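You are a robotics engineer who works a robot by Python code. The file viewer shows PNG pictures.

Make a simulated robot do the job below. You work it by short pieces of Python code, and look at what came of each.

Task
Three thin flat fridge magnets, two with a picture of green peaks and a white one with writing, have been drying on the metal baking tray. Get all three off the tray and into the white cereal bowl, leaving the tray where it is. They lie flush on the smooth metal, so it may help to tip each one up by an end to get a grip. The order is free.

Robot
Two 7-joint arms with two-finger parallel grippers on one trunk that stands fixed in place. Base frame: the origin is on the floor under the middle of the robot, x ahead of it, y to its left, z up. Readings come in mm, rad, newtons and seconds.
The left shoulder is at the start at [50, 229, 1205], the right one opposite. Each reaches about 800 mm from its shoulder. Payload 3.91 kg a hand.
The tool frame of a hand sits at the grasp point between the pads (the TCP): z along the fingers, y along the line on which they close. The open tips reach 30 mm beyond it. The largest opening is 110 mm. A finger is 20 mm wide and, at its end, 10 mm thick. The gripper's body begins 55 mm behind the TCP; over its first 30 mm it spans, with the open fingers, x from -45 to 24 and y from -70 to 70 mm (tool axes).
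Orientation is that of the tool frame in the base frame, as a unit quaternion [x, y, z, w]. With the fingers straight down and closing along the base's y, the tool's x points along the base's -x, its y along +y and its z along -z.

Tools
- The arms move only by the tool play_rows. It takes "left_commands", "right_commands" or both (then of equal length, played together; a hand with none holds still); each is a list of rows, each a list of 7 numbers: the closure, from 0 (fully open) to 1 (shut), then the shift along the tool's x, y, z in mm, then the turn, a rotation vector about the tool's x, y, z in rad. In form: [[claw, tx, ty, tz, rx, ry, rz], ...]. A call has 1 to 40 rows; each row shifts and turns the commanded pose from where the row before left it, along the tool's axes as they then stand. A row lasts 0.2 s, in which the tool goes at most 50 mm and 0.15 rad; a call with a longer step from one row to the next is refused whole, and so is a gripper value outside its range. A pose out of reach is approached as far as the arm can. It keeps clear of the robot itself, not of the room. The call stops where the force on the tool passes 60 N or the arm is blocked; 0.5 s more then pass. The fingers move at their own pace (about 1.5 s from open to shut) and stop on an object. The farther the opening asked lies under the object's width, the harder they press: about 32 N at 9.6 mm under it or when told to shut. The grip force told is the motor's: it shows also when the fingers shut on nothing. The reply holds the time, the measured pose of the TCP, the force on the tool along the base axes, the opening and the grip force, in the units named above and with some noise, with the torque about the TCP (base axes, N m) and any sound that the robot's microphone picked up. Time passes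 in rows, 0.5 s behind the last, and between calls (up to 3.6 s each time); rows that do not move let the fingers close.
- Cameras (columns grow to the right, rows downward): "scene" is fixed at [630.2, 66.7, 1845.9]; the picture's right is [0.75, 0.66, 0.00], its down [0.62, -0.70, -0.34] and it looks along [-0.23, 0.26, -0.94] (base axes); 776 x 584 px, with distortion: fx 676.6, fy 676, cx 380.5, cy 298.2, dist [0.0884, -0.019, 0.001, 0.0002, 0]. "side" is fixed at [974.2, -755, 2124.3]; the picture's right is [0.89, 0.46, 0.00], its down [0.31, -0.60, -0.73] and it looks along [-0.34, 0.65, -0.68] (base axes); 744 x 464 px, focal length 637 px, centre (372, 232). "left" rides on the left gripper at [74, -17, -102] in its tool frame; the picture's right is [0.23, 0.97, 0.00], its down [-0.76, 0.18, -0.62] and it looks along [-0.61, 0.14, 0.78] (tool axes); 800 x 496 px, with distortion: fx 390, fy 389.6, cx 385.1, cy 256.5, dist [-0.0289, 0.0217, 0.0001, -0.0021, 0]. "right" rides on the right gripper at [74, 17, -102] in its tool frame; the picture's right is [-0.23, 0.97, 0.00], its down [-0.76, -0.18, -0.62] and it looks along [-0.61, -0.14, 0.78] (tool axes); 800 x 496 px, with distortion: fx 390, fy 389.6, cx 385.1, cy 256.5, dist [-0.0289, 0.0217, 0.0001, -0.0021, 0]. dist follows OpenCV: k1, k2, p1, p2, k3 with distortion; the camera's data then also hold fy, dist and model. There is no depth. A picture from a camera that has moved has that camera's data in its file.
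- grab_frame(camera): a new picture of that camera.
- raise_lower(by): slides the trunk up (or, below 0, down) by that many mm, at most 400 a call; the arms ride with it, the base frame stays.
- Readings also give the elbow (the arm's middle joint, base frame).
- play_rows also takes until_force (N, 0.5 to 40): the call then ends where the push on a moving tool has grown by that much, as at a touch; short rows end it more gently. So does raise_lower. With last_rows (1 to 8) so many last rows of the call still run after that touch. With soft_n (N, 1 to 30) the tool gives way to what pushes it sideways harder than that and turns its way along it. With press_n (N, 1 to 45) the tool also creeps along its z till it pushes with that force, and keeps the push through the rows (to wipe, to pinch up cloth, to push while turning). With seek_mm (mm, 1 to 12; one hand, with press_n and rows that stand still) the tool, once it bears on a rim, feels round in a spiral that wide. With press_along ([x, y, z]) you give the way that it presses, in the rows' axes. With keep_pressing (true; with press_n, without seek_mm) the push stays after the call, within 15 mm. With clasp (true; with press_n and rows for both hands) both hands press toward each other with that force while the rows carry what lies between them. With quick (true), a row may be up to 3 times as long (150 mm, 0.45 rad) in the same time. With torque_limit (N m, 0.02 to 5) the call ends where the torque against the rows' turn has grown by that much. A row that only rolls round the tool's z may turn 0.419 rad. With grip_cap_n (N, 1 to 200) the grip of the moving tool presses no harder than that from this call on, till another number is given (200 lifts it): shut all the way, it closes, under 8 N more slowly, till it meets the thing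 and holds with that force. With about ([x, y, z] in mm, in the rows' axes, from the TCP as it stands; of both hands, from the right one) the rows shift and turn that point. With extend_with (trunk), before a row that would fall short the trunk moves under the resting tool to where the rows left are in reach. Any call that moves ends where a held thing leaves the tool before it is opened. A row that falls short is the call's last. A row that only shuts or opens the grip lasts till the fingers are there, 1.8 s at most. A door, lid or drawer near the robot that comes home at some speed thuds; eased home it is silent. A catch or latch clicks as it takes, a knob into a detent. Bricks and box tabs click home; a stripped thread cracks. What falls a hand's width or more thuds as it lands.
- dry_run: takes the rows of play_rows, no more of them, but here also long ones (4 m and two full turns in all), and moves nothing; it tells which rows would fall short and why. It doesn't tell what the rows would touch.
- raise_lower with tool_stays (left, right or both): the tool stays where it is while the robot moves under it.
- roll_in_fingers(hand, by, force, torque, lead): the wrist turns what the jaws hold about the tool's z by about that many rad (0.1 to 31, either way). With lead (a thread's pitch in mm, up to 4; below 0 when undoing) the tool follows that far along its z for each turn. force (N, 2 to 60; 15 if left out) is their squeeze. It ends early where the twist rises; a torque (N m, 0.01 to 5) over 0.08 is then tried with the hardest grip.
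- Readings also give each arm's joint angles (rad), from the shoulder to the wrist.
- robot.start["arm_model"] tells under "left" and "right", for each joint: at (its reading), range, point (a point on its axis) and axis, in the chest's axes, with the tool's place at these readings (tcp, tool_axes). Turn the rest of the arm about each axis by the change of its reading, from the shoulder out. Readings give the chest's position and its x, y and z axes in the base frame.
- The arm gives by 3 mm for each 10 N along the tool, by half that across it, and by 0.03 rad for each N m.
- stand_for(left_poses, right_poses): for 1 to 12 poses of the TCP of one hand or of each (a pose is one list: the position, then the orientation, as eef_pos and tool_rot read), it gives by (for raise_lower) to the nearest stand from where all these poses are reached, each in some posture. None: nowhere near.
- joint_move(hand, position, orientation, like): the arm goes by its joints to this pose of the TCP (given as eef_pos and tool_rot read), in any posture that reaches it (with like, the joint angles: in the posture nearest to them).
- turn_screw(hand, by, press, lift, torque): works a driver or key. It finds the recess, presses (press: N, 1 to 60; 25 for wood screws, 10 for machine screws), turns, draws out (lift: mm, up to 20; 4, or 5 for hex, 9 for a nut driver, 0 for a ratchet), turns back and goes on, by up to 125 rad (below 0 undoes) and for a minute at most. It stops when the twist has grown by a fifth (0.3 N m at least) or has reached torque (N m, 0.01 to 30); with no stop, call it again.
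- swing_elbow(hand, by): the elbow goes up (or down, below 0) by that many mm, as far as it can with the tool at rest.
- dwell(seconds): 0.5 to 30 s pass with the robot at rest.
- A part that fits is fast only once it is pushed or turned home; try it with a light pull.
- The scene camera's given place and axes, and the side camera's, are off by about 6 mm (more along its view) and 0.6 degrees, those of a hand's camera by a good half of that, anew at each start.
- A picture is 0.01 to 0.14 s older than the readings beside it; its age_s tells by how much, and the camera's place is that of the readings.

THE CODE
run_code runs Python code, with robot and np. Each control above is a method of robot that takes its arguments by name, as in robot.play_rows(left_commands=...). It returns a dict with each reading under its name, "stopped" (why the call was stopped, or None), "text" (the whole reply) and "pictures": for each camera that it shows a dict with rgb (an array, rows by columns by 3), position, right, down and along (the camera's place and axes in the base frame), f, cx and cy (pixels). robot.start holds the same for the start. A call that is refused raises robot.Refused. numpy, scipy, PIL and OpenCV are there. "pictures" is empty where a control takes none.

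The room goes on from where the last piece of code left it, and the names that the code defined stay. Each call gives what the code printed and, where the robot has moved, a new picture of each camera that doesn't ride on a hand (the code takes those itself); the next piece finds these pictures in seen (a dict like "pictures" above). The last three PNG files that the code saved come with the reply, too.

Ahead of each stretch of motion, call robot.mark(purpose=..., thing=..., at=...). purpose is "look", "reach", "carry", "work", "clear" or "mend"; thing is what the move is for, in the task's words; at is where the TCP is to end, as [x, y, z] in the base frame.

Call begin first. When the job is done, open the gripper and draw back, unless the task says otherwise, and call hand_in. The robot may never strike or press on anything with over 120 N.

Request:
begin()

```text
The code runs in /workdir/runs/start0.
time_s: 0.0
left_eef_pos: [228.2, 348.8, 1253.7]
left_tool_rot: [-0.001, 1.0, 0.0, 0.001]
left_force: [0.6, -0.3, -0.4]
left_wrist_torque: [-0.03, 0.03, 0.02]
left_grip_width: 110.1
left_grip_force: 0.1
left_joint angles: [0.562, 2.107, 0.11, 2.169, 2.382, -1.833, 0.583]
left_elbow: [-19.4, 495.5, 1351.8]
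right_eef_pos: [349.2, 44.0, 1189.0]
right_tool_rot: [-0.002, 1.0, 0.0, 0.0]
right_force: [-0.1, 0.0, -0.3]
right_wrist_torque: [-0.03, -0.01, 0.02]
right_grip_width: 110.3
right_grip_force: 0.1
right_joint angles: [1.939, 0.129, -1.4, 1.66, -1.182, 1.744, -1.546]
right_elbow: [335.0, -248.7, 1319.7]
trunk travel left (down, up): [-425.0, 78.0]
chest position: [1.0, 0.7, 1204.9]
chest axes: [[1.0, 0.0002, 0.0], [-0.0002, 1.0, 0.0], [0.0, 0.0, 1.0]]
at 0 s; pictures: scene, side
```

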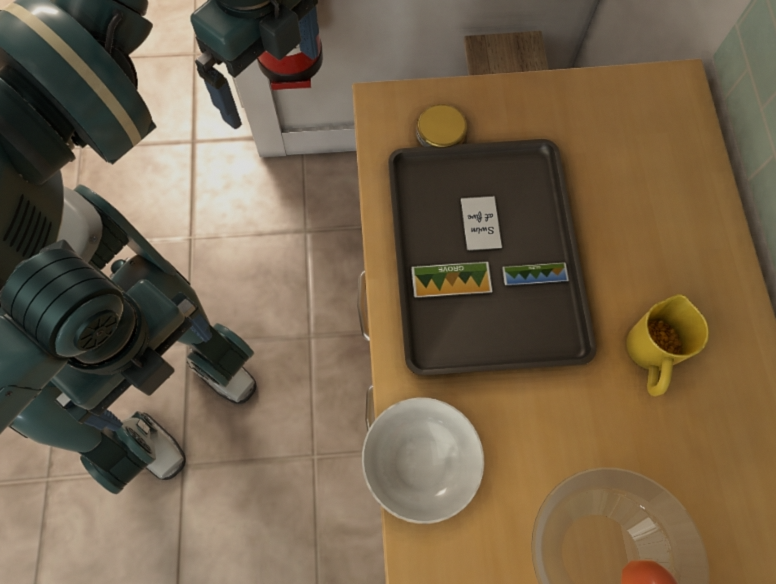

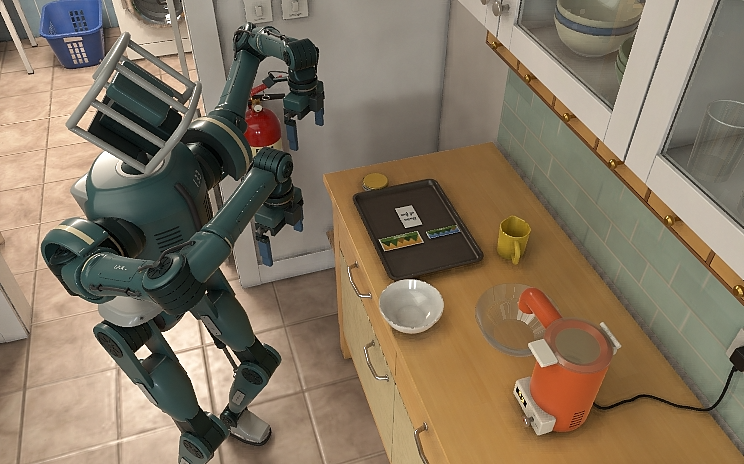

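```python
import numpy as np, cv2
from PIL import Image
print(robot.start.keys())
for k,v in robot.start['pictures'].items():
    print(k,{a:(b if a!='rgb' else b.shape) for a,b in v.items()})
print(robot.start['arm_model'])
P=robot.start['pictures']
im=Image.fromarray(P['scene']['rgb']); im.crop((350,80,630,400)).resize((1120,1280),Image.LANCZOS).save('a.png')
im=Image.fromarray(P['side']['rgb']); im.crop((320,150,560,350)).resize((1200,1000),Image.LANCZOS).save('b.png')
```

```text
dict_keys(['stopped', 'text', 'time_s', 'left_eef_pos', 'left_tool_rot', 'left_force', 'left_wrist_torque', 'left_grip_width', 'left_grip_force', 'left_joint angles', 'left_elbow', 'right_eef_pos', 'right_tool_rot', 'right_force', 'right_wrist_torque', 'right_grip_width', 'right_grip_force', 'right_joint angles', 'right_elbow', 'trunk travel left (down, up)', 'chest position', 'chest axes', 'pictures', 'arm_model'])
scene {'position': array([ 630.2,   66.7, 1845.9]), 'right': array([0.7507, 0.6607, 0.    ]), 'down': array([ 0.6202, -0.7047, -0.3447]), 'along': array([-0.2277,  0.2587, -0.9387]), 'f': 676.6, 'cx': 380.5, 'cy': 298.2, 'fy': 676.0, 'dist': array([ 0.0884, -0.019 ,  0.001 ,  0.0002,  0.    ]), 'model': 'radial', 'age_s': 0.024, 'rgb': (584, 776, 3)}
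right {'position': array([ 275.2,   63.2, 1290.6]), 'right': array([2.260e-01, 9.742e-01, 2.000e-04]), 'down': array([ 0.7625, -0.177 ,  0.6224]), 'along': array([ 0.6062, -0.1405, -0.7827]), 'f': 390.0, 'cx': 385.1, 'cy': 256.5, 'fy': 389.6, 'dist': array([-0.0289,  0.0217,  0.0001, -0.0021,  0.    ]), 'model': 'radial', 'age_s': 0.038, 'rgb': (496, 800, 3)}
left {'position': array([ 153.8,  330.5, 1357.4]), 'right': array([-2.294e-01,  9.733e-01, -6.000e-04]), 'down': array([0.7605, 0.1796, 0.624 ]), 'along': array([ 0.6075,  0.1426, -0.7814]), 'f': 390.0, 'cx': 385.1, 'cy': 256.5, 'fy': 389.6, 'dist': array([-0.0289,  0.0217,  0.0001, -0.0021,  0.    ]), 'model': 'radial', 'age_s': 0.02, 'rgb': (496, 800, 3)}
side {'position': array([ 974.2, -755. , 2124.3]), 'right': array([0.8877, 0.4604, 0.    ]), 'down': array([ 0.3122, -0.602 , -0.7349]), 'along': array([-0.3383,  0.6524, -0.6782]), 'f': 637.4, 'cx': 372.0, 'cy': 232.0, 'age_s': 0.023, 'rgb': (464, 744, 3)}
{'left': {'at': [0.56165, 2.10731, 0.11013, 2.16875, 2.38203, -1.83225, 0.58294], 'range': [[-1.15192, 2.96706], [-0.40143, 2.56563], [-2.56563, 2.56563], [0.03491, 2.51327], [-2.86234, 2.86234], [-2.00713, 2.00713], [-3.00197, 3.00197]], 'point': [[50.0, 164.6, 0.0], [50.0, 229.0, 0.0], [24.7, 308.9, 40.2], [-18.6, 494.3, 146.3], [63.3, 457.0, 185.3], [227.9, 348.8, 238.3], [228.0, 348.8, 183.3]], 'axis': [[0.0, -1.0, 0.0], [0.8464, 0.0, 0.5326], [0.2723, -0.8595, -0.4327], [0.5479, 0.5081, -0.6645], [-0.807, 0.5303, -0.2599], [-0.549, -0.8358, -0.0006], [-0.0015, 0.0003, 1.0]], 'slides': [False, False, False, False, False, False, False], 'tcp': [228.2, 348.7, 48.3], 'tool_axes': [[-1.0, -0.0017, -0.0015], [-0.0017, 1.0, -0.0003], [0.0015, -0.0003, -1.0]]}, 'right': {'at': [1.93958, 0.12985, -1.39975, 1.65911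, -1.18089, 1.74341, -1.54706], 'range': [[-1.15192, 2.96706], [-0.40143, 2.56563], [-2.56563, 2.56563], [0.03491, 2.51327], [-2.86234, 2.86234], [-2.00713, 2.00713], [-3.00197, 3.00197]], 'point': [[50.0, -164.6, 0.0], [50.0, -229.0, 0.0], [136.0, -241.0, 33.2], [337.9, -249.6, 114.9], [354.1, -155.9, 138.9], [349.2, 44.9, 174.1], [349.2, 45.0, 119.1]], 'axis': [[0.0, -1.0, 0.0], [0.3605, 0.0, -0.9328], [0.9249, -0.1295, 0.3574], [-0.3758, -0.1687, 0.9112], [-0.0241, 0.9847, 0.1724], [-0.9997, -0.0245, 0.0003], [-0.0003, 0.0006, -1.0]], 'slides': [False, False, False, False, False, False, False], 'tcp': [349.1, 45.1, -15.9], 'tool_axes': [[-1.0, -0.0008, 0.0003], [-0.0008, 1.0, 0.0006], [-0.0003, 0.0006, -1.0]]}}
at 0 s; pictures: a.png, b.png
```

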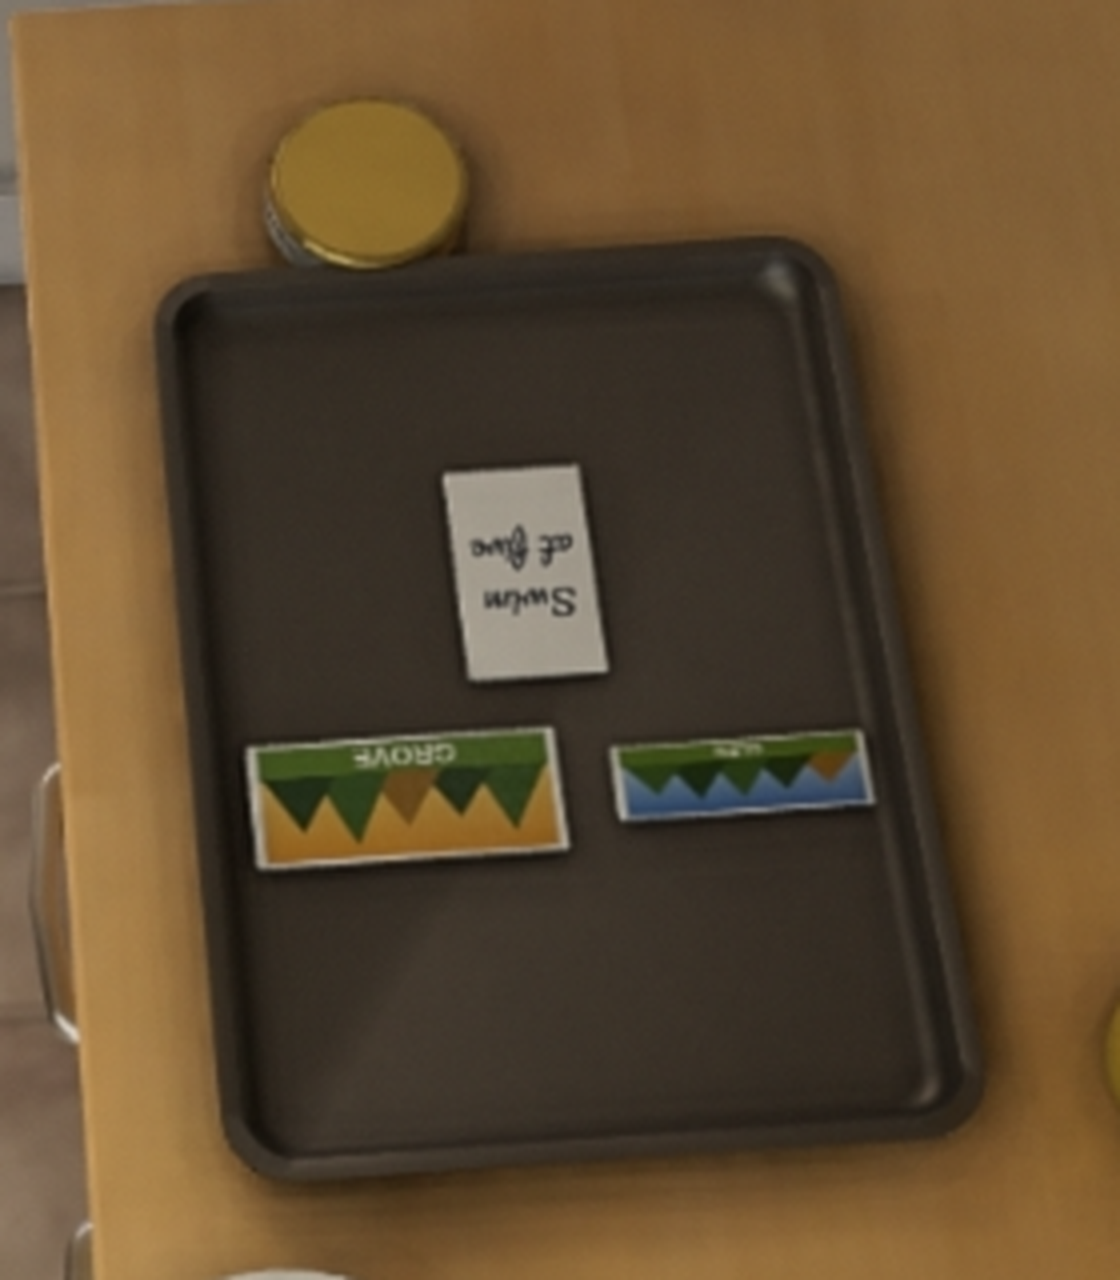

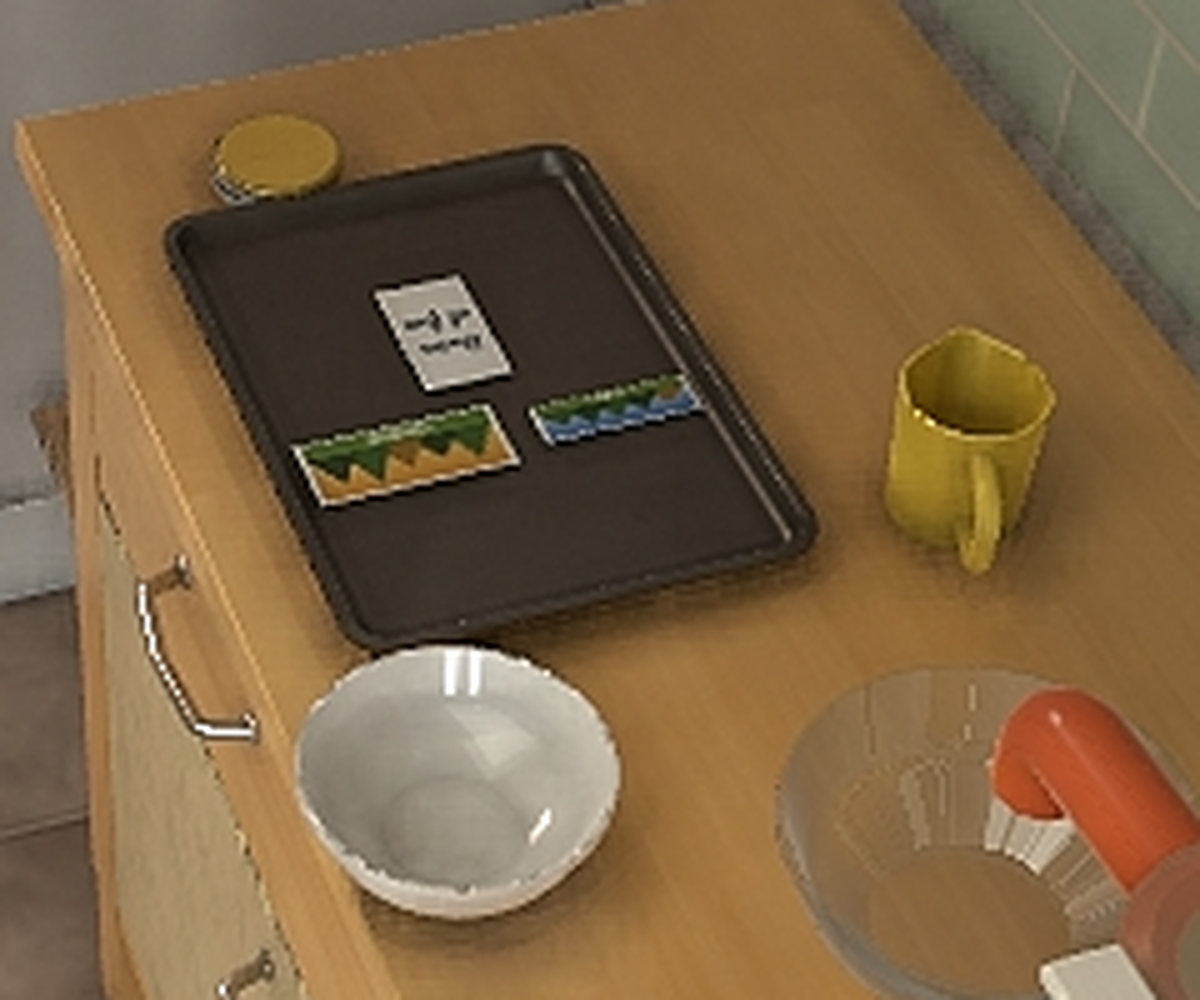

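```python
from scipy.spatial.transform import Rotation as R
def Kd(c):
    K=np.array([[c['f'],0,c['cx']],[0,c.get('fy',c['f']),c['cy']],[0,0,1.]])
    d=np.array(c.get('dist',np.zeros(5)),float)
    return K,d
def Rc(c): return np.array([c['right'],c['down'],c['along']])
def ray(c,uv):
    K,d=Kd(c)
    p=cv2.undistortPoints(np.array([[uv]],float),K,d)[0,0]
    v=Rc(c).T@np.array([p[0],p[1],1]); return np.array(c['position'],float),v/np.linalg.norm(v)
def onz(c,uv,z):
    o,v=ray(c,uv); return o+v*(z-o[2])/v[2]
def proj(c,X):
    K,d=Kd(c); X=np.atleast_2d(np.array(X,float))
    Xc=(X-c['position'])@Rc(c).T
    return cv2.projectPoints(Xc,np.zeros(3),np.zeros(3),K,d)[0][:,0]
def tri(obs):
    A=np.zeros((3,3));b=np.zeros(3);rs=[]
    for c,uv in obs:
        o,v=ray(c,uv);M=np.eye(3)-np.outer(v,v);A+=M;b+=M@o;rs.append((o,M))
    X=np.linalg.solve(A,b); return X,[np.linalg.norm(M@(X-o)) for o,M in rs]
S0,D0=P['scene'],P['side']
sa=lambda x,y:(350+(x+.5)/4-.5,80+(y+.5)/4-.5)
sb=lambda x,y:(320+(x+.5)/5-.5,150+(y+.5)/5-.5)
pairs={'W':[((444,473),(374,291)),((578,464),(460,274)),((608,671),(513,374)),((469,681),(427,392))],
'G':[((247,746),(291,446)),((553,727),(489,404)),((570,850),(521,462)),((258,868),(324,507))],
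'B':[((611,746),(529,409)),((863,730),(686,373)),((875,804),(704,410)),((620,822),(549,445))],
'corner':[((14,20),(18,122))]}
for k,v in pairs.items():
    for a,b in v:
        X,e=tri([(S0,sa(*a)),(D0,sb(*b))]);print(k,X.round(1),np.round(e,1))
Image.fromarray(P['right']['rgb']).save('a.png');Image.fromarray(P['left']['rgb']).save('b.png')
```

```text
W [387.  525.  921.3] [2.9 2.9]
W [423.9 562.1 921. ] [2.1 2.1]
W [484.7 503.8 914.4] [2.6 2.6]
W [448.6 465.7 916. ] [2.5 2.5]
G [402.4 390.1 917.1] [3.5 3.5]
G [484.3 470.9 917.9] [2.3 2.3]
G [519.2 436.6 917.4] [2.4 2.4]
G [437.8 356.9 915.1] [2.1 2.1]
B [504.8 480.  915.4] [2.3 2.3]
B [571.7 545.1 918.4] [1.4 1.4]
B [591.5 525.5 914.6] [2.2 2.2]
B [526.1 458.5 915. ] [2. 2.]
corner [118.5 574.6 914.2] [4.1 4.1]
at 0 s; pictures: a.png, b.png
```

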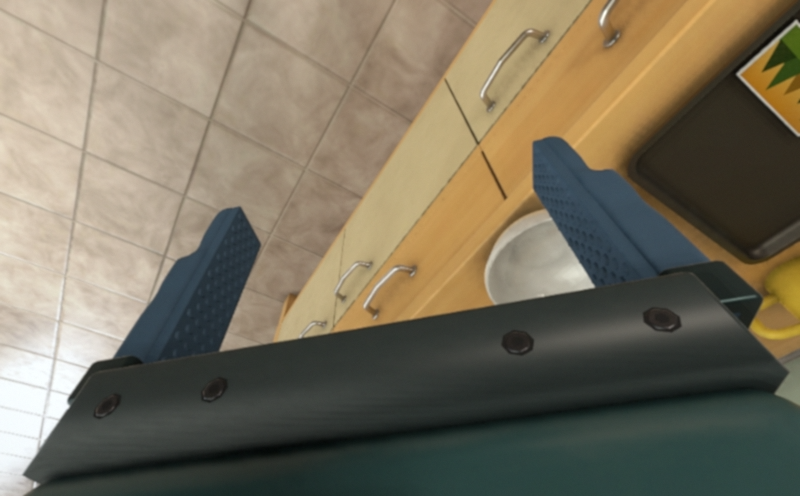

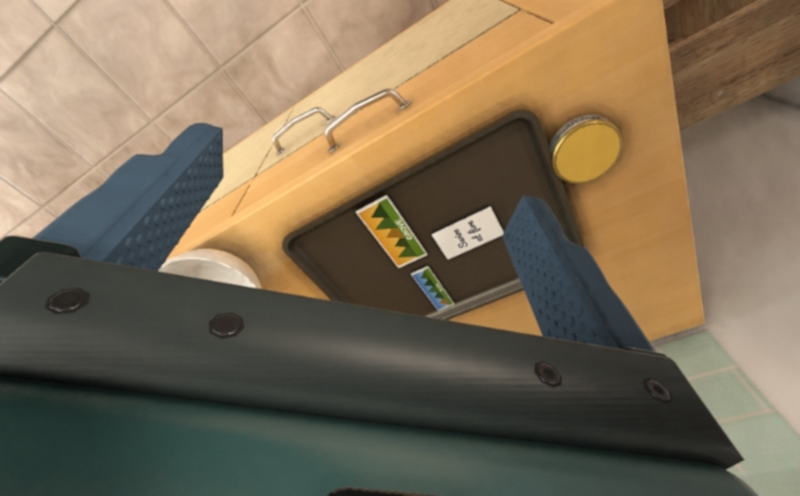

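```python
L0=robot.grab_frame(camera='left')['pictures']['left']
im=Image.fromarray(L0['rgb']); im.crop((330,170,530,330)).resize((1400,1120),Image.BICUBIC).save('a.png')
im=Image.fromarray(S0['rgb']); im.crop((400,185,580,305)).resize((1440,960),Image.BICUBIC).save('b.png')
im=Image.fromarray(D0['rgb']); im.crop((370,195,470,260)).resize((1400,910),Image.BICUBIC).save('c.png')
```

```text
at 0 s; pictures: a.png, b.png, c.png
```

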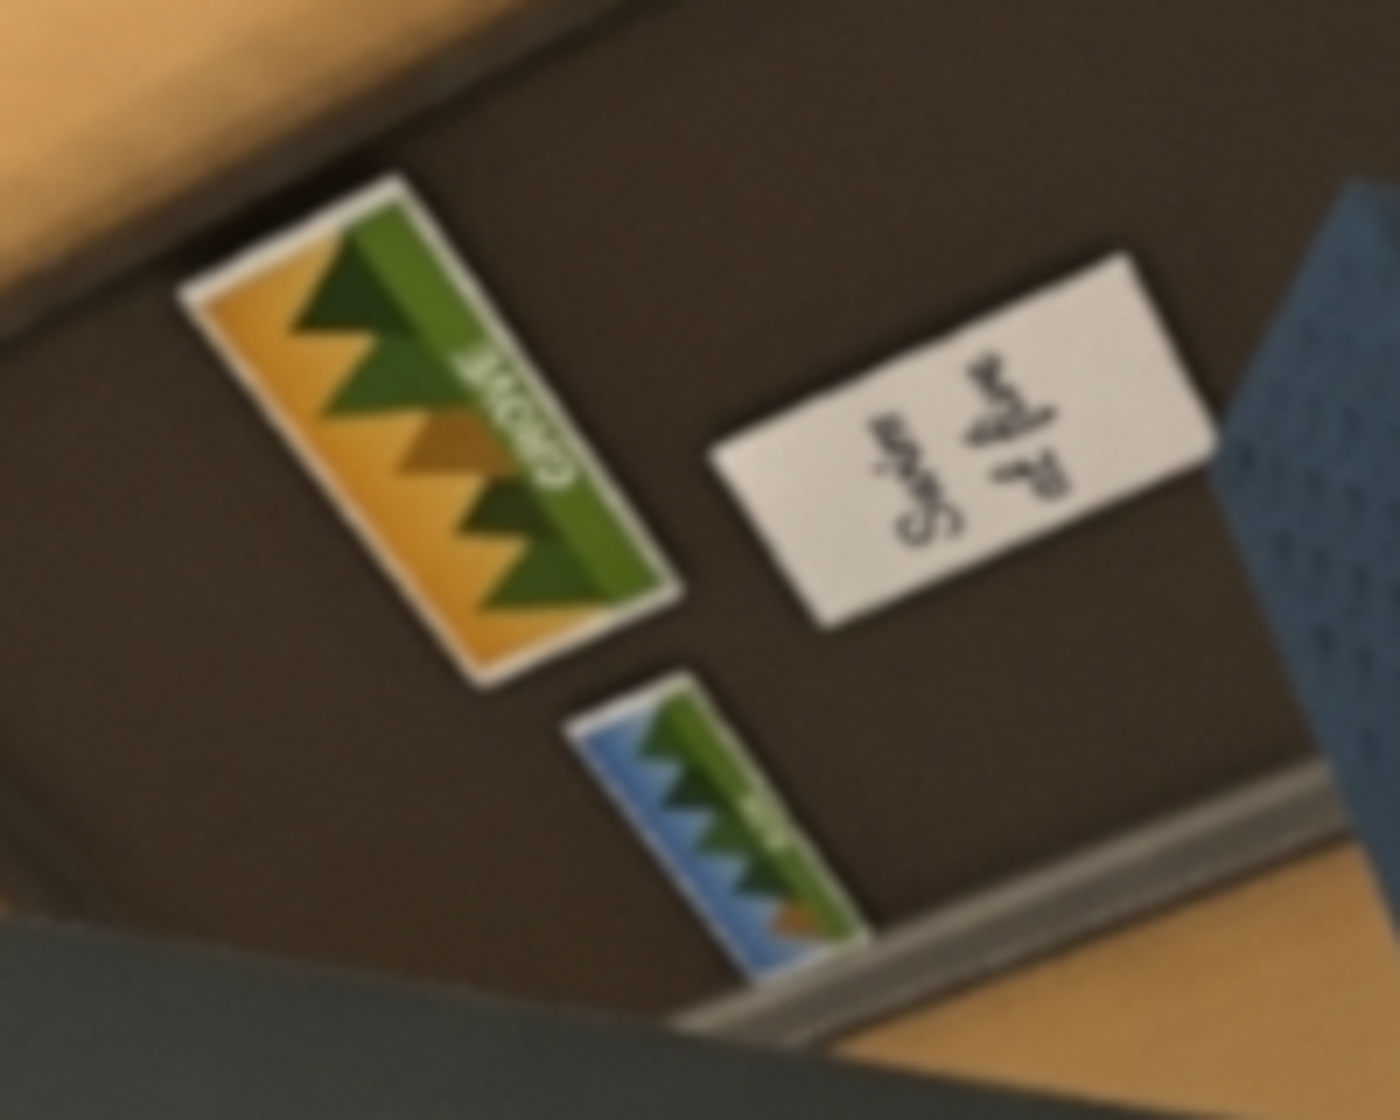

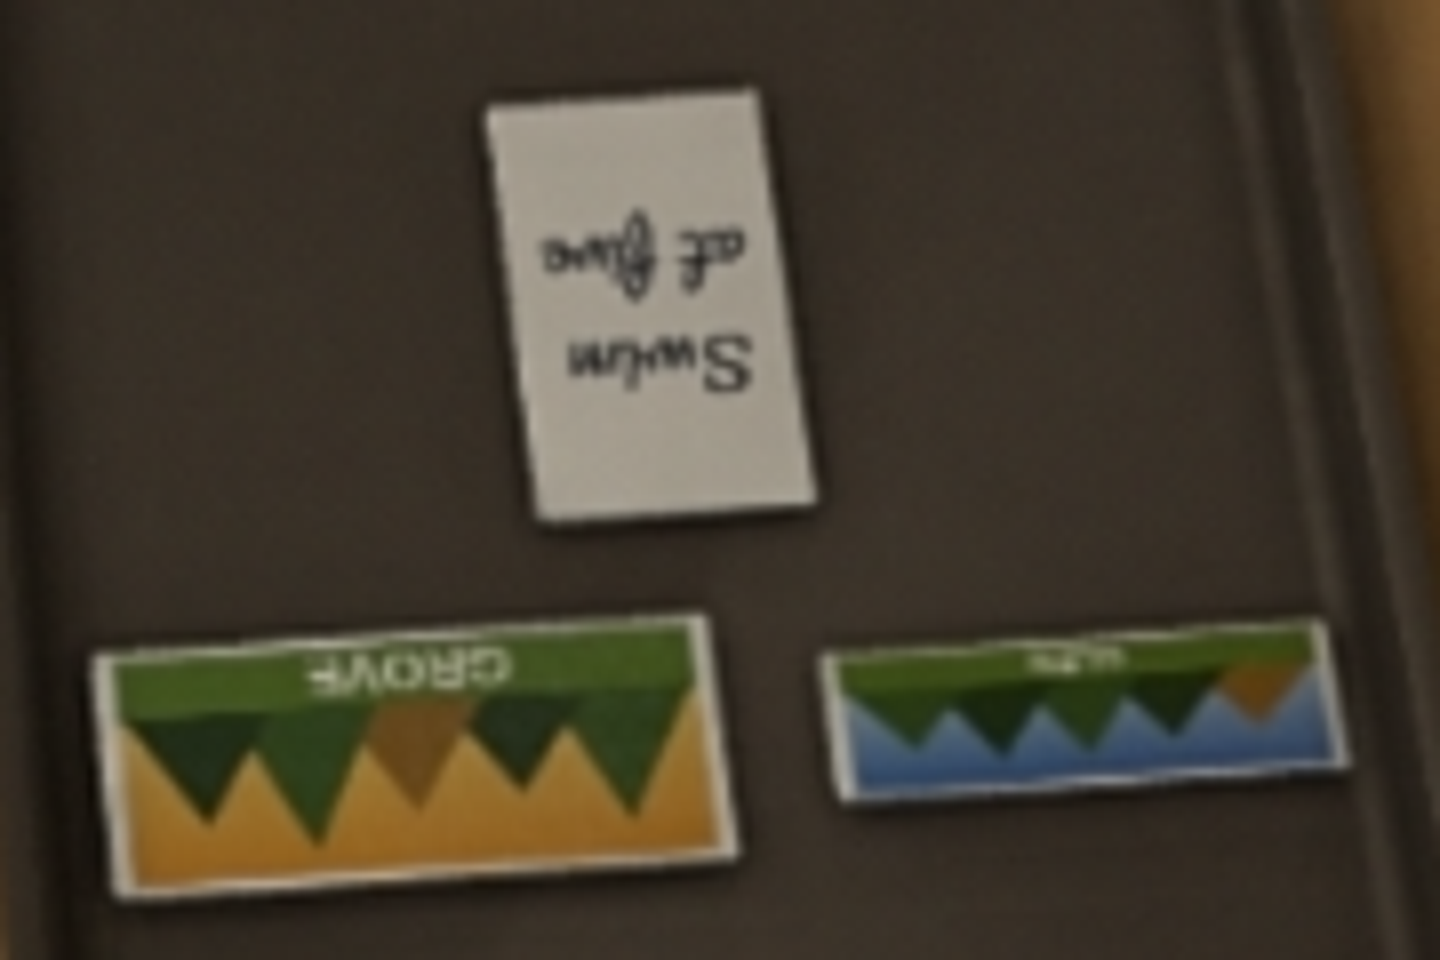

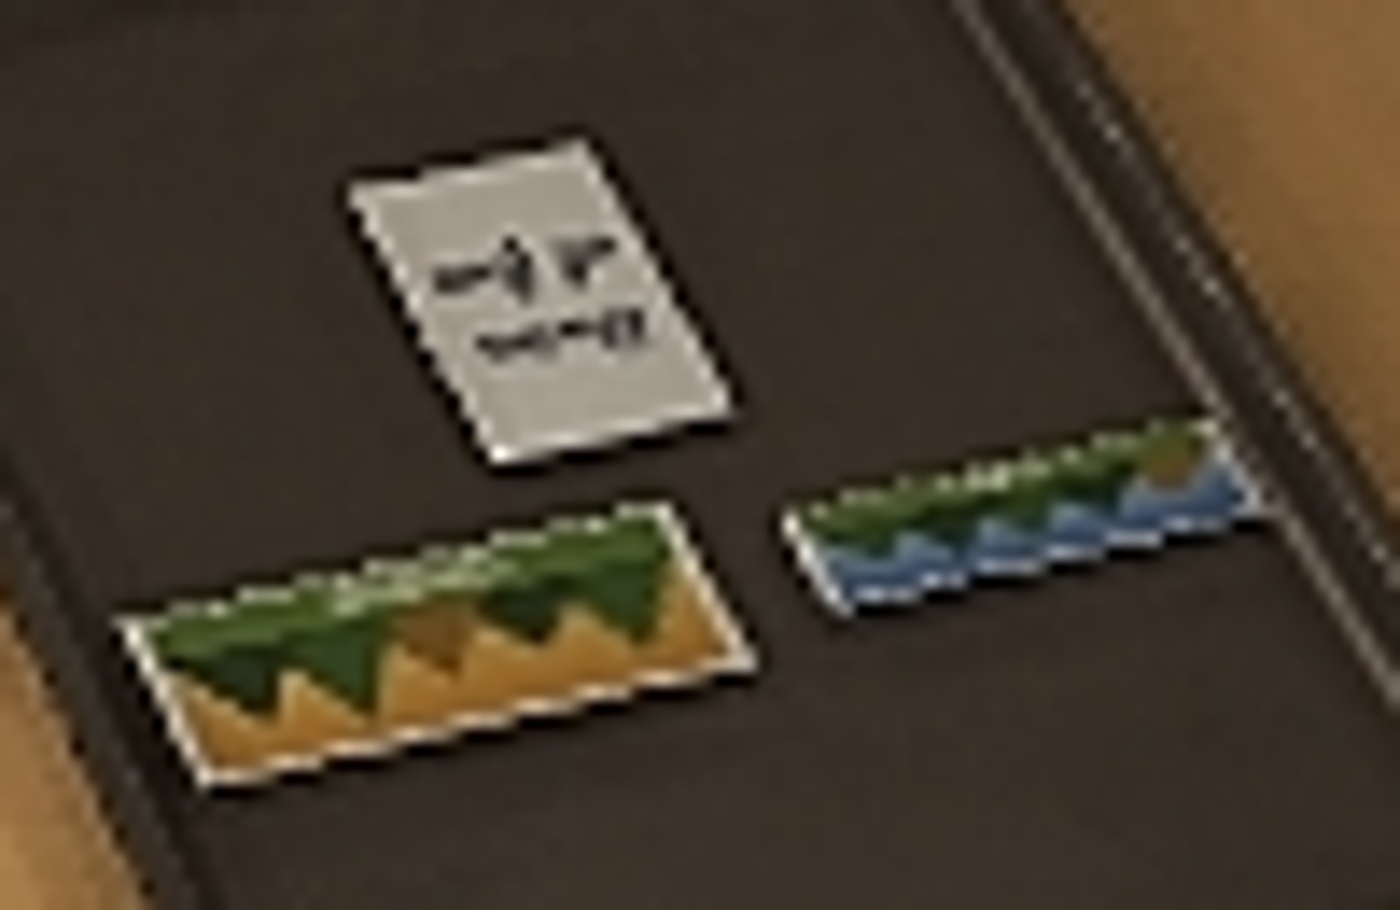

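```python
from scipy.ndimage import map_coordinates, gaussian_filter
from scipy.optimize import least_squares
def refine_quad(c,q,hw=2.5,skip=()):
    g=gaussian_filter(c['rgb'].astype(float).max(2),0.5)
    K,d=Kd(c)
    q=np.array(q,float);cen=q.mean(0);lines=[]
    for i in range(4):
        a,b=q[i],q[(i+1)%4];t=(b-a)/np.linalg.norm(b-a);n=np.array([-t[1],t[0]])
        if n@(a-cen)<0:n=-n
        pts=[]
        for s in np.linspace(.12,.88,25):
            p=a+(b-a)*s
            if i in skip: pts.append(p);continue
            o=np.linspace(-hw,hw,51);v=map_coordinates(g,[p[1]+o*n[1],p[0]+o*n[0]],order=3)
            dv=-np.gradient(v);j=np.argmax(dv);pts.append(p+o[j]*n)
        pu=cv2.undistortPoints(np.array(pts)[:,None],K,d)[:,0]
        vx,vy,x0,y0=cv2.fitLine((pu*1000).astype(np.float32),cv2.DIST_HUBER,0.5,.001,.001).ravel()
        lines.append(np.cross([x0/1000,y0/1000,1],[x0/1000+vx,y0/1000+vy,1]))
    out=[]
    for i in range(4):
        x=np.cross(lines[i-1],lines[i]);x=x/x[2]
        out.append(cv2.projectPoints(x[None].astype(float),np.zeros(3),np.zeros(3),K,d)[0][0,0])
    return np.array(out)
la=lambda x,y:(330+(x+.5)/7-.5,170+(y+.5)/7-.5)
lq={'W':[(1123,250),(1222,445),(826,632),(707,453)],'G':[(398,172),(686,592),(482,692),(175,292)],'B':[(690,670),(873,940),(762,990),(562,727)]}
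obs={}
for k in 'WGB':
    obs[k]=[refine_quad(S0,[sa(*a) for a,b in pairs[k]]),refine_quad(D0,[sb(*b) for a,b in pairs[k]],skip=(1,) if k=='B' else ()),refine_quad(L0,[la(*p) for p in lq[k]],skip=(1,) if k=='B' else ())]
    for i in range(4):
        X,e=tri([(c,o[i]) for c,o in zip((S0,D0,L0),obs[k])]);print(k,X.round(1),np.round(e,1), onz(L0,obs[k][2][i],917).round(1), onz(S0,obs[k][0][i],917).round(1))
def adj(c,p):
    c=dict(c);M=Rc(c)@R.from_rotvec(p[3:6]).as_matrix().T
    c['right'],c['down'],c['along']=M;c['position']=c['position']+p[:3];return c
def rect(p,z):
    cx,cy,th,l,w=p;u=np.array([np.cos(th),np.sin(th)]);v=np.array([-u[1],u[0]])
    return np.array([[*(np.array([cx,cy])+a*l/2*u+b*w/2*v),z] for a,b in((-1,1),(1,1),(1,-1),(-1,-1))])
def res(x):
    cs=[adj(c,x[6*i:6*i+6]) for i,c in enumerate((S0,D0,L0))];r=[]
    for i,s in enumerate((1,1,.55)): r+=list(x[6*i:6*i+3]/(4*s))+list(x[6*i+3:6*i+6]/(.006*s))
    for j,k in enumerate('WGB'):
        Q=rect(x[19+5*j:24+5*j],x[18])
        for i,c in enumerate(cs):
            e=(proj(c,Q)-obs[k][i])/.4
            if k=='B' and i>0:e[1:3]*=0.05
            r+=list(e.ravel())
    return np.array(r)
x0=np.r_[np.zeros(18),917,436,514,.78,52,85,461,413,.78,115,48,548,502,.78,93,29]
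so=least_squares(res,x0,x_scale='jac');x=so.x
print(x[:18].reshape(3,6).round(4),x[18],x[19:].reshape(3,5).round(3),np.sqrt(np.mean(so.fun**2)))
print(np.sqrt(np.diag(np.linalg.inv(so.jac.T@so.jac)))[18:].round(3))
S1,D1=adj(S0,x[:6]),adj(D0,x[6:12])
for nm,a,b in [('tray1',(160,290),(168,230)),('tray2',(812,245),(570,146)),('tray3',(972,1122),(812,545)),('tray4',(243,1165),(362,645)),('jar',(368,177),(277,155))]:
    print(nm,*[np.round(v,1) for v in tri([(S1,sa(*a)),(D1,sb(*b))])])
print('bowl',tri([(S1,(423,460)),(D1,sb(459,768))]))
print('jug',tri([(S1,(678,327)),(D1,sb(976,385))]))
```

```text
W [384.1 528.2 914.5] [3.8 3.  1.8] [381.3 525.5 917. ] [388.4 527.8 917. ]
W [421.7 565.2 914.5] [2.9 2.4 1.3] [419.1 562.7 917. ] [425.  564.6 917. ]
W [484.2 502.9 915. ] [3.3 2.4 2.3] [480.8 500.  917. ] [487.4 503.6 917. ]
W [447.  466.3 913.3] [3.4 2.3 2.5] [442.6 462.8 917. ] [450.7 466.3 917. ]
G [400.1 391.2 912.7] [4.  2.8 2.3] [395.7 389.  917. ] [405.  390.5 917. ]
G [482.  472.7 914. ] [3.2 2.3 1.9] [478.2 470.2 917. ] [485.5 472.6 917. ]
G [517.6 437.2 913.8] [3.2 1.9 2.6] [513.  434.2 917. ] [520.6 437.9 917. ]
G [436.  356.1 912.7] [3.9 2.4 2.9] [431.  353.7 917. ] [440.4 356.5 917. ]
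B [502.7 479.5 913.4] [3.9 2.6 2.9] [497.4 475.6 917. ] [506.5 479.8 917. ]
B [570.2 546.7 913.9] [2.3 1.9 3.2] [564.6 541.9 917. ] [572.1 546.9 917. ]
B [591.1 524.1 915.2] [3.1 1.9 2.2] [587.5 521.1 917. ] [593.5 525.5 917. ]
B [524.4 457.6 913.4] [3.5 2.1 3.1] [518.9 453.7 917. ] [527.6 458.1 917. ]
[[-1.0841e+00 -2.3001e+00  2.1045e+00 -2.4000e-03  5.3000e-03 -6.5000e-03]
 [-8.9450e-01  8.4000e-02 -4.0240e-01 -1.9000e-03  5.0000e-04 -2.3000e-03]
 [ 5.9850e-01  6.7040e-01 -5.1490e-01 -1.5000e-03 -4.0000e-04  4.2000e-03]] 912.088050846795 [[433.365 515.681   0.784  52.936  88.516]
 [457.808 413.765   0.784 115.79   50.21 ]
 [545.975 501.457   0.786  94.833  30.698]] 0.45154468060692327
[3.999 2.573 3.086 0.005 0.509 0.632 2.568 2.752 0.004 0.723 0.485 2.8
 3.08  0.007 0.789 0.524]
tray1 [251.9 515.3 920.6] [1.9 1.9]
tray2 [433.2 697.8 920.7] [0.9 0.9]
tray3 [684.5 443.9 918.5] [1.3 1.3]
tray4 [504.  264.1 923.2] [0.1 0.1]
jar [279.1 608.6 920.8] [0.2 0.2]
bowl (array([596.63999563, 176.91400998, 965.9040731 ]), [np.float64(0.25540044673253026), np.float64(0.25540044673256773)])
jug (array([737.28456383, 523.28861236, 991.39976748]), [np.float64(0.6498389918511239), np.float64(0.6498389918507873)])
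at 0 s; pictures: none, as the robot has not moved
```

```python
M={k:x[19+5*j:24+5*j].copy() for j,k in enumerate('WGB')}
U=np.array([1,1,0])/2**.5; V=np.array([-1,1,0])/2**.5; Z=np.array([0,0,1.])
def Rdown(yaw): return R.from_euler('z',yaw,degrees=True)*R.from_quat([0,1,0,0])
st=dict(robot.start)
def pose(h='left'): return np.array(st[h+'_eef_pos'],float),R.from_quat(st[h+'_tool_rot'])
def rows_of(poses,start):
    p0,r0=start;rows=[]
    for c,p,r in poses:
        rows.append([float(c),*map(float,r0.inv().apply(p-p0)),*map(float,(r0.inv()*r).as_rotvec())]);p0,r0=p,r
    return rows
def clo(w): return float(np.clip(1-w/110,0,1))
def to_tool(X,h='left'):
    p,r=pose(h);return r.inv().apply(np.array(X)-p)
p,r=pose()
img=cv2.resize(L0['rgb'],None,fx=2,fy=2,interpolation=cv2.INTER_CUBIC)
for sy in(-1,1):
    pts=[[xx,sy*yy,30] for xx,yy in((-10,55),(10,55),(10,65),(-10,65))]
    uv=proj(L0,p+r.apply(pts));cv2.polylines(img,[((uv+.5)*2-.5).round().astype(np.int32)],True,(255,0,0),1)
Image.fromarray(img[150:750,100:1400]).save('a.png')
# bowl
for uv in[(362,460),(484,460),(423,398),(423,523)]: print(onz(S1,uv,966).round(1))
print('counter corner',tri([(S1,sa(14,20)),(D1,sb(18,122))]))
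Image.fromarray(S0['rgb']).crop((345,380,505,540)).resize((960,960),Image.BICUBIC).save('b.png')
cW=np.r_[M['W'][:2],0];cG=np.r_[M['G'][:2],0];cB=np.r_[M['B'][:2],0]
bowl=np.array([596.6,176.9,0])
seq=[(cW-30*V+Z*1000,-45),(cW-30*V+Z*940,-45),(cW-30*V+Z*1040,-45),(bowl+Z*1040-30*V,-45),(bowl+Z*955-30*V,-45),(bowl+Z*1040,-45),
(cB-33*U+Z*1000,45),(cB-33*U+Z*940,45),(cB-33*U+Z*1040,45),(bowl+Z*1040-33*U,45),(bowl+Z*955-33*U,45),(bowl+Z*1040,45),(cG+43*U+Z*1000,45),(cG+43*U+Z*940,45),(cG+43*U+Z*1040,45),(bowl+Z*1040+43*U,45),(bowl+Z*965+43*U,45)]
print(robot.dry_run(left_commands=rows_of([(0.4,a,Rdown(b)) for a,b in seq[:11]],pose()))['text'])
print(robot.dry_run(left_commands=rows_of([(0.4,a,Rdown(b)) for a,b in seq[12:]],pose()))['text'])
```

```text
[537.9 126.  966. ]
[654.5 227.6 966. ]
[545.9 237.8 966. ]
[644.1 119.1 966. ]
counter corner (array([113.4519968 , 579.35495219, 907.41373377]), [np.float64(0.9144421990119399), np.float64(0.914442199011932)])
left hand would fall short: row 4, 5, 6, 7, 10, 11 (row 4: joint 1, 2 at its end (1 is at the shoulder); short by 118.0 mm and 0.0 rad; another posture of the arm reaches the last pose; with extend_with the robot looks for a place from which the rows are in reach)
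left hand would fall short: row 4, 5 (row 4: joint 1, 2 at its end (1 is at the shoulder); short by 97.0 mm and 0.0 rad; another posture of the arm reaches the last pose; with extend_with the robot looks for a place from which the rows are in reach)
at 0 s; pictures: scene, side, a.png, b.png
```

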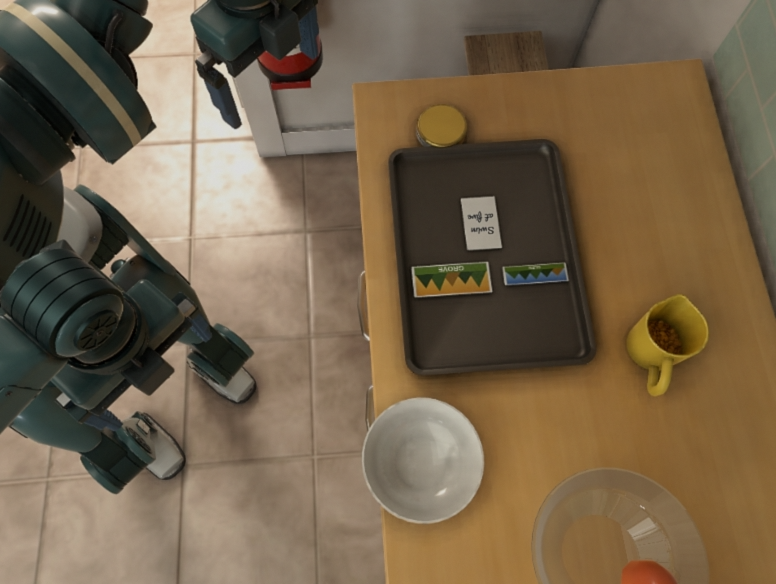

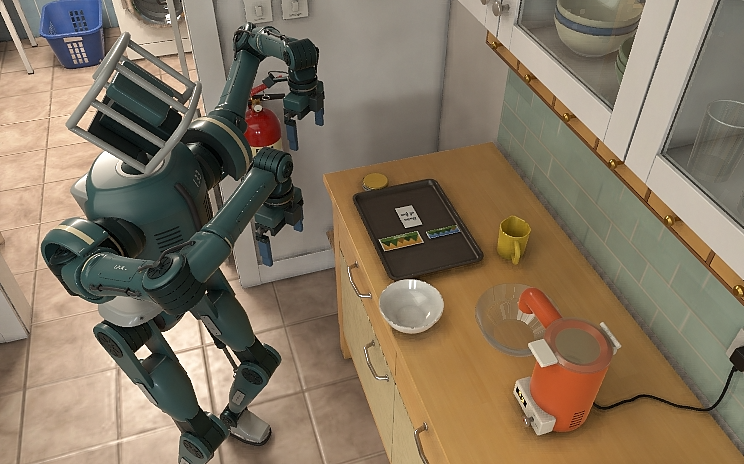

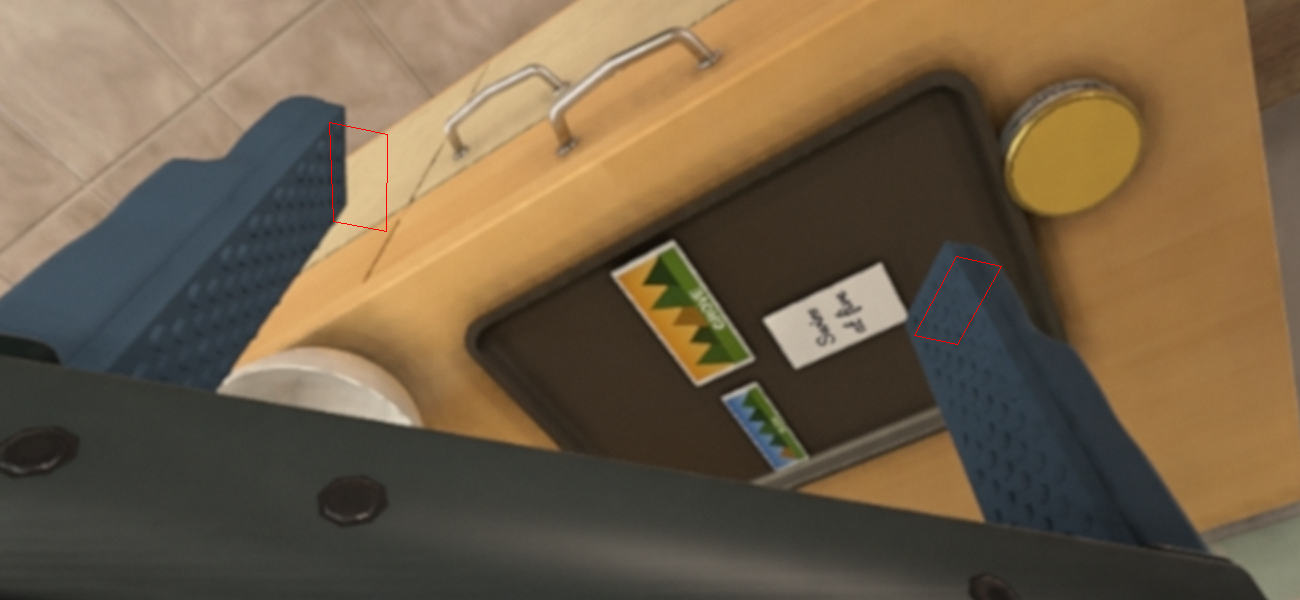

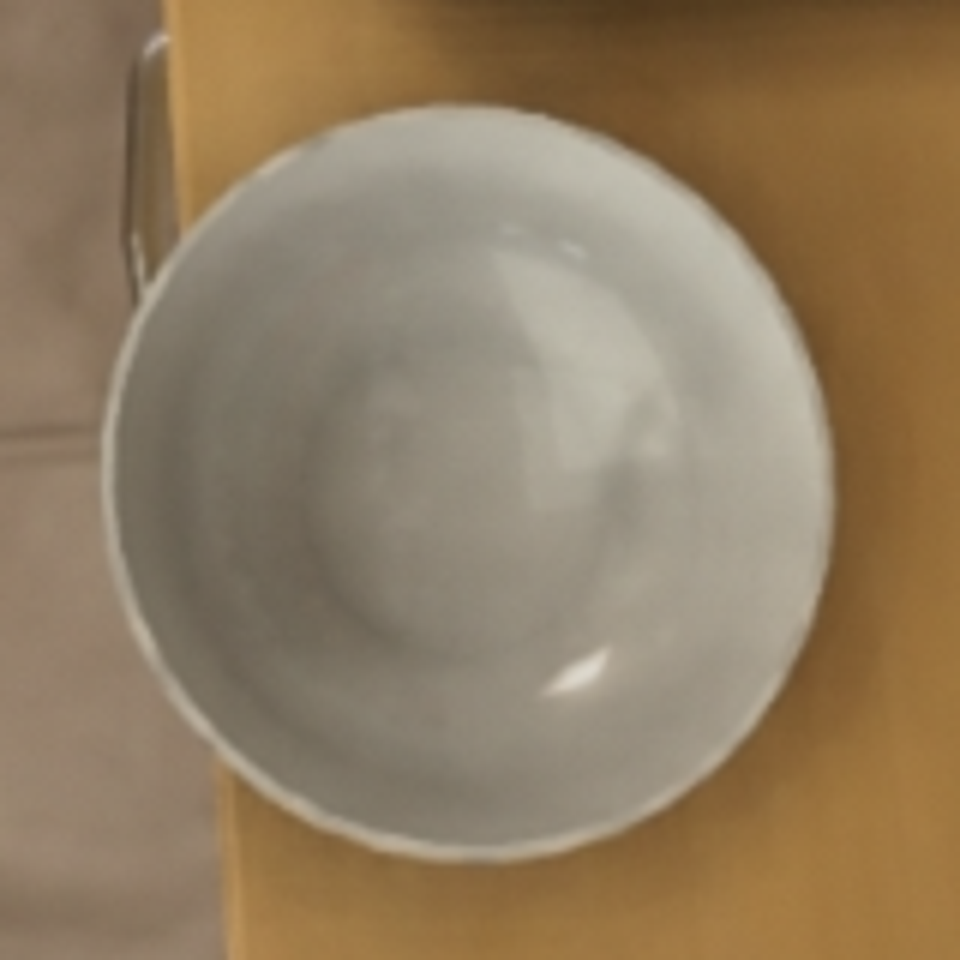

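```python
AM=robot.start['arm_model']
def fk(q,h='left',chest=None):
    m=AM[h];chest=np.array(st['chest position']) if chest is None else chest
    Rm=np.eye(3);t=np.zeros(3);pts=[]
    for i in range(7):
        a=np.array(m['axis'][i]);a=a/np.linalg.norm(a);p=np.array(m['point'][i]);pts.append(Rm@p+t+chest)
        Ri=R.from_rotvec(a*(q[i]-m['at'][i])).as_matrix()
        t=Rm@(p-Ri@p)+t;Rm=Rm@Ri
    return Rm@np.array(m['tcp'])+t+chest,R.from_matrix(Rm@np.array(m['tool_axes']).T),np.array(pts)
def ik(p,r,q0,h='left',w=0.02,chest=None):
    lo,hi=np.array(AM[h]['range']).T
    def f(q):
        a,b,_=fk(q,h,chest);return np.r_[(a-p)/10,(b*r.inv()).as_rotvec()*30,w*(q-q0)]
    s=least_squares(f,np.clip(q0,lo+1e-3,hi-1e-3),bounds=(lo,hi));return s.x,np.linalg.norm(s.fun[:6])
qL=np.array(st['left_joint angles']);print(fk(qL)[0],fk(qL)[2][3])
rng=np.random.default_rng(0);lo,hi=np.array(AM['left']['range']).T
for nm,(pp,yaw) in (('W',seq[0]),('bowl',seq[4]),('B',seq[7])):
    sol=[]
    for i in range(40):
        q,e=ik(pp,Rdown(yaw),rng.uniform(lo,hi))
        if e<.05: sol.append((np.abs(q-qL).max(),q))
    print(nm)
    for d,q in sorted(sol,key=lambda a:a[0])[:16]: print(round(d,2),q.round(2),fk(q)[2][3].round(0),np.minimum(q-lo,hi-q).min().round(2))
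```

```text
[ 229.04884328  349.45025798 1253.1553245 ] [ -17.60594418  495.05101833 1351.10465662]
W
1.24 [ 0.9   1.19 -0.71  1.45  1.31 -1.76 -0.66] [ 159.  513. 1138.] 0.25
1.3 [ 0.71  1.05 -0.34  1.45  1.11 -1.92 -0.72] [ 169.  495. 1096.] 0.09
1.34 [-0.78  2.1   0.33  1.45  2.04 -1.14 -0.72] [ 178.  494. 1307.] 0.38
1.41 [ 0.66  0.96 -0.19  1.45  0.97 -2.01 -0.77] [ 178.  481. 1073.] 0.0
1.43 [-0.71  2.28  0.07  1.45  2.31 -0.99 -0.84] [ 198.  465. 1345.] 0.29
1.54 [ 1.42  1.29 -1.43  1.45  1.53 -1.57 -0.63] [ 155.  522. 1192.] 0.44
1.71 [-1.15  1.89  0.97  1.45  1.72 -1.39 -0.64] [ 159.  519. 1241.] 0.0
2.67 [2.25 0.28 2.57 1.45 0.39 0.84 1.52] [ 292.  324. 1377.] 0.0
2.67 [2.25 0.28 2.57 1.45 0.39 0.84 1.52] [ 292.  324. 1377.] 0.0
2.86 [2.05 0.05 2.25 1.45 0.91 1.02 1.21] [ 331.  262. 1335.] 0.31
3.06 [ 1.85 -0.06  1.98  1.45  1.23  1.23  1.09] [ 352.  228. 1284.] 0.34
3.21 [-0.71  2.28  0.06  1.45 -0.83  0.98  2.3 ] [ 199.  464. 1345.] 0.29
3.61 [-0.86  2.01  0.52  1.45 -1.23  1.23  2.46] [ 169.  506. 1283.] 0.29
3.64 [ 2.25  1.15 -2.57  1.45 -1.26  1.26  2.47] [ 167.  509. 1277.] 0.0
3.64 [ 2.25  1.15 -2.57  1.45 -1.26  1.26  2.47] [ 167.  509. 1277.] 0.0
3.64 [-0.9   1.98  0.58  1.45 -1.26  1.26  2.47] [ 167.  509. 1276.] 0.25
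bowl
2.04 [ 1.11  0.07 -0.51  0.83  0.5  -1.84 -0.46] [ 336.  242. 1083.] 0.17
2.1 [ 1.63  0.24 -1.99  0.83  1.9  -1.31 -0.26] [ 356.  286. 1215.] 0.57
2.13 [ 1.07 -0.02 -0.28  0.83  0.25 -1.87 -0.55] [ 332.  218. 1074.] 0.13
2.31 [ 1.06 -0.09 -0.13  0.83  0.07 -1.89 -0.63] [ 330.  201. 1071.] 0.12
2.48 [ 1.06 -0.15  0.02  0.83 -0.1  -1.88 -0.7 ] [ 328.  184. 1071.] 0.12
2.8 [ 1.08 -0.27  0.31  0.83 -0.42 -1.85 -0.82] [ 324.  153. 1079.] 0.13
2.97 [ 1.81 -0.37  2.57  0.83  0.72  1.14  2.21] [ 340.  129. 1257.] 0.0
2.97 [ 1.81 -0.37  2.57  0.83  0.72  1.14  2.21] [ 340.  129. 1257.] 0.0
3.0 [ 1.78 -0.4   2.46  0.83  0.83  1.17  2.18] [ 338.  120. 1250.] 0.0
3.0 [ 1.78 -0.4   2.46  0.83  0.83  1.17  2.18] [ 338.  120. 1250.] 0.0
3.0 [ 1.78 -0.4   2.46  0.83  0.83  1.17  2.18] [ 338.  120. 1250.] 0.0
3.0 [ 1.78 -0.4   2.46  0.83  0.83  1.17  2.18] [ 338.  120. 1250.] 0.0
3.0 [ 1.78 -0.4   2.46  0.83  0.83  1.17  2.18] [ 338.  120. 1250.] 0.0
3.38 [ 1.72  0.19 -2.24  0.83 -1.    1.22  2.84] [ 357.  273. 1237.] 0.16
3.6 [ 1.15 -0.4   0.69  0.83  2.34  1.76  2.19] [ 323.  120. 1101.] 0.0
3.6 [ 1.15 -0.4   0.69  0.83  2.34  1.76  2.19] [ 323.  120. 1101.] 0.0
B
1.43 [ 0.88  0.84 -0.53  1.12  0.95 -1.77  0.76] [ 227.  454. 1082.] 0.24
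1.56 [ 0.83  0.78 -0.37  1.12  0.82 -1.83  0.71] [ 231.  441. 1066.] 0.18
1.68 [-1.12  2.44  0.22  1.12  2.52 -0.94  0.62] [ 275.  426. 1293.] 0.04
1.72 [ 0.8   0.69 -0.21  1.12  0.66 -1.89  0.64] [ 238.  424. 1051.] 0.12
1.97 [ 0.78  0.56  0.01  1.12  0.41 -1.96  0.52] [ 250.  396. 1034.] 0.05
2.19 [ 0.8   0.46  0.18  1.12  0.19 -1.99  0.41] [ 262.  370. 1025.] 0.02
2.26 [ 1.74  0.98 -2.15  1.12  1.86 -1.22  0.85] [ 238.  477. 1226.] 0.41
2.27 [ 0.8   0.42  0.24  1.12  0.11 -2.    0.36] [ 267.  360. 1024.] 0.01
2.32 [ 0.81  0.4   0.28  1.12  0.06 -2.    0.34] [ 270.  355. 1023.] 0.01
2.87 [1.84 0.1  2.34 1.12 0.9  1.04 3.  ] [ 351.  276. 1272.] 0.0
2.87 [1.84 0.1  2.34 1.12 0.9  1.04 3.  ] [ 351.  276. 1272.] 0.0
3.08 [-1.12  2.42  0.25  1.12 -0.66  0.96 -2.5 ] [ 273.  430. 1290.] 0.03
3.1 [ 1.63 -0.03  1.94  1.12  1.35  1.27  2.88] [ 361.  239. 1215.] 0.12
3.19 [ 1.06  0.04  0.95  1.12 -0.81 -1.83 -0.1 ] [ 327.  259. 1065.] 0.17
3.19 [-1.15  2.36  0.39  1.12 -0.81  1.   -2.44] [ 264.  443. 1280.] 0.0
3.19 [-1.15  2.36  0.39  1.12 -0.81  1.   -2.44] [ 264.  443. 1280.] 0.0
at 0 s; pictures: none, as the robot has not moved
```

```python
pW=cW-29*V
pre=pW+Z*1010
qg,e=ik(pre,Rdown(-45),np.array([1.42,1.25,-1.43,1.45,1.53,-1.57,-0.63]));print(qg.round(2),e)
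for s in np.linspace(0,1,11):
    a,b,pts=fk(qL+(qg-qL)*s);print(a.round(0),b.apply([0,0,1]).round(2),pts[3].round(0),pts[5].round(0))
print('extinguisher',tri([(S1,(290,62)),(D1,(262,120))]))
print('wall foot',onz(S1,(300,152),0),onz(S1,(350,150),0),onz(D1,(250,286),0),onz(D1,(330,265),0))
```

```text
[ 1.44  1.29 -1.42  1.45  1.53 -1.59 -0.63] 7.216840878543732e-07
[ 229.  349. 1253.] [ 0. -0. -1.] [ -18.  495. 1351.] [ 229.  349. 1443.]
[ 251.  377. 1244.] [ 0.05 -0.09 -0.99] [ -15.  509. 1325.] [ 241.  394. 1433.]
[ 274.  404. 1228.] [ 0.09 -0.15 -0.98] [  -8.  520. 1299.] [ 256.  433. 1415.]
[ 297.  428. 1206.] [ 0.12 -0.2  -0.97] [   3.  529. 1275.] [ 274.  467. 1390.]
[ 320.  448. 1179.] [ 0.13 -0.24 -0.96] [  18.  535. 1253.] [ 295.  493. 1362.]
[ 344.  463. 1149.] [ 0.13 -0.25 -0.96] [  36.  539. 1233.] [ 319.  510. 1331.]
[ 367.  473. 1117.] [ 0.12 -0.24 -0.96] [  57.  540. 1217.] [ 345.  520. 1300.]
[ 390.  480. 1085.] [ 0.09 -0.22 -0.97] [  80.  539. 1205.] [ 373.  522. 1270.]
[ 413.  484. 1056.] [ 0.06 -0.17 -0.98] [ 105.  536. 1197.] [ 401.  517. 1243.]
[ 434.  489. 1030.] [ 0.03 -0.1  -0.99] [ 130.  530. 1194.] [ 428.  508. 1219.]
[ 454.  495. 1010.] [-0. -0. -1.] [ 155.  522. 1194.] [ 454.  495. 1200.]
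extinguisher (array([ 130.05185685,  383.76386009, 1197.65459325]), [np.float64(61.389143802408626), np.float64(61.389143802408796)])
wall foot [-340.13625548  777.70444794    0.        ] [-226.05963886  886.34332946    0.        ] [-404.74912039  714.97199424    0.        ] [-150.83390083  993.47842168    0.        ]
at 0 s; pictures: none, as the robot has not moved
```

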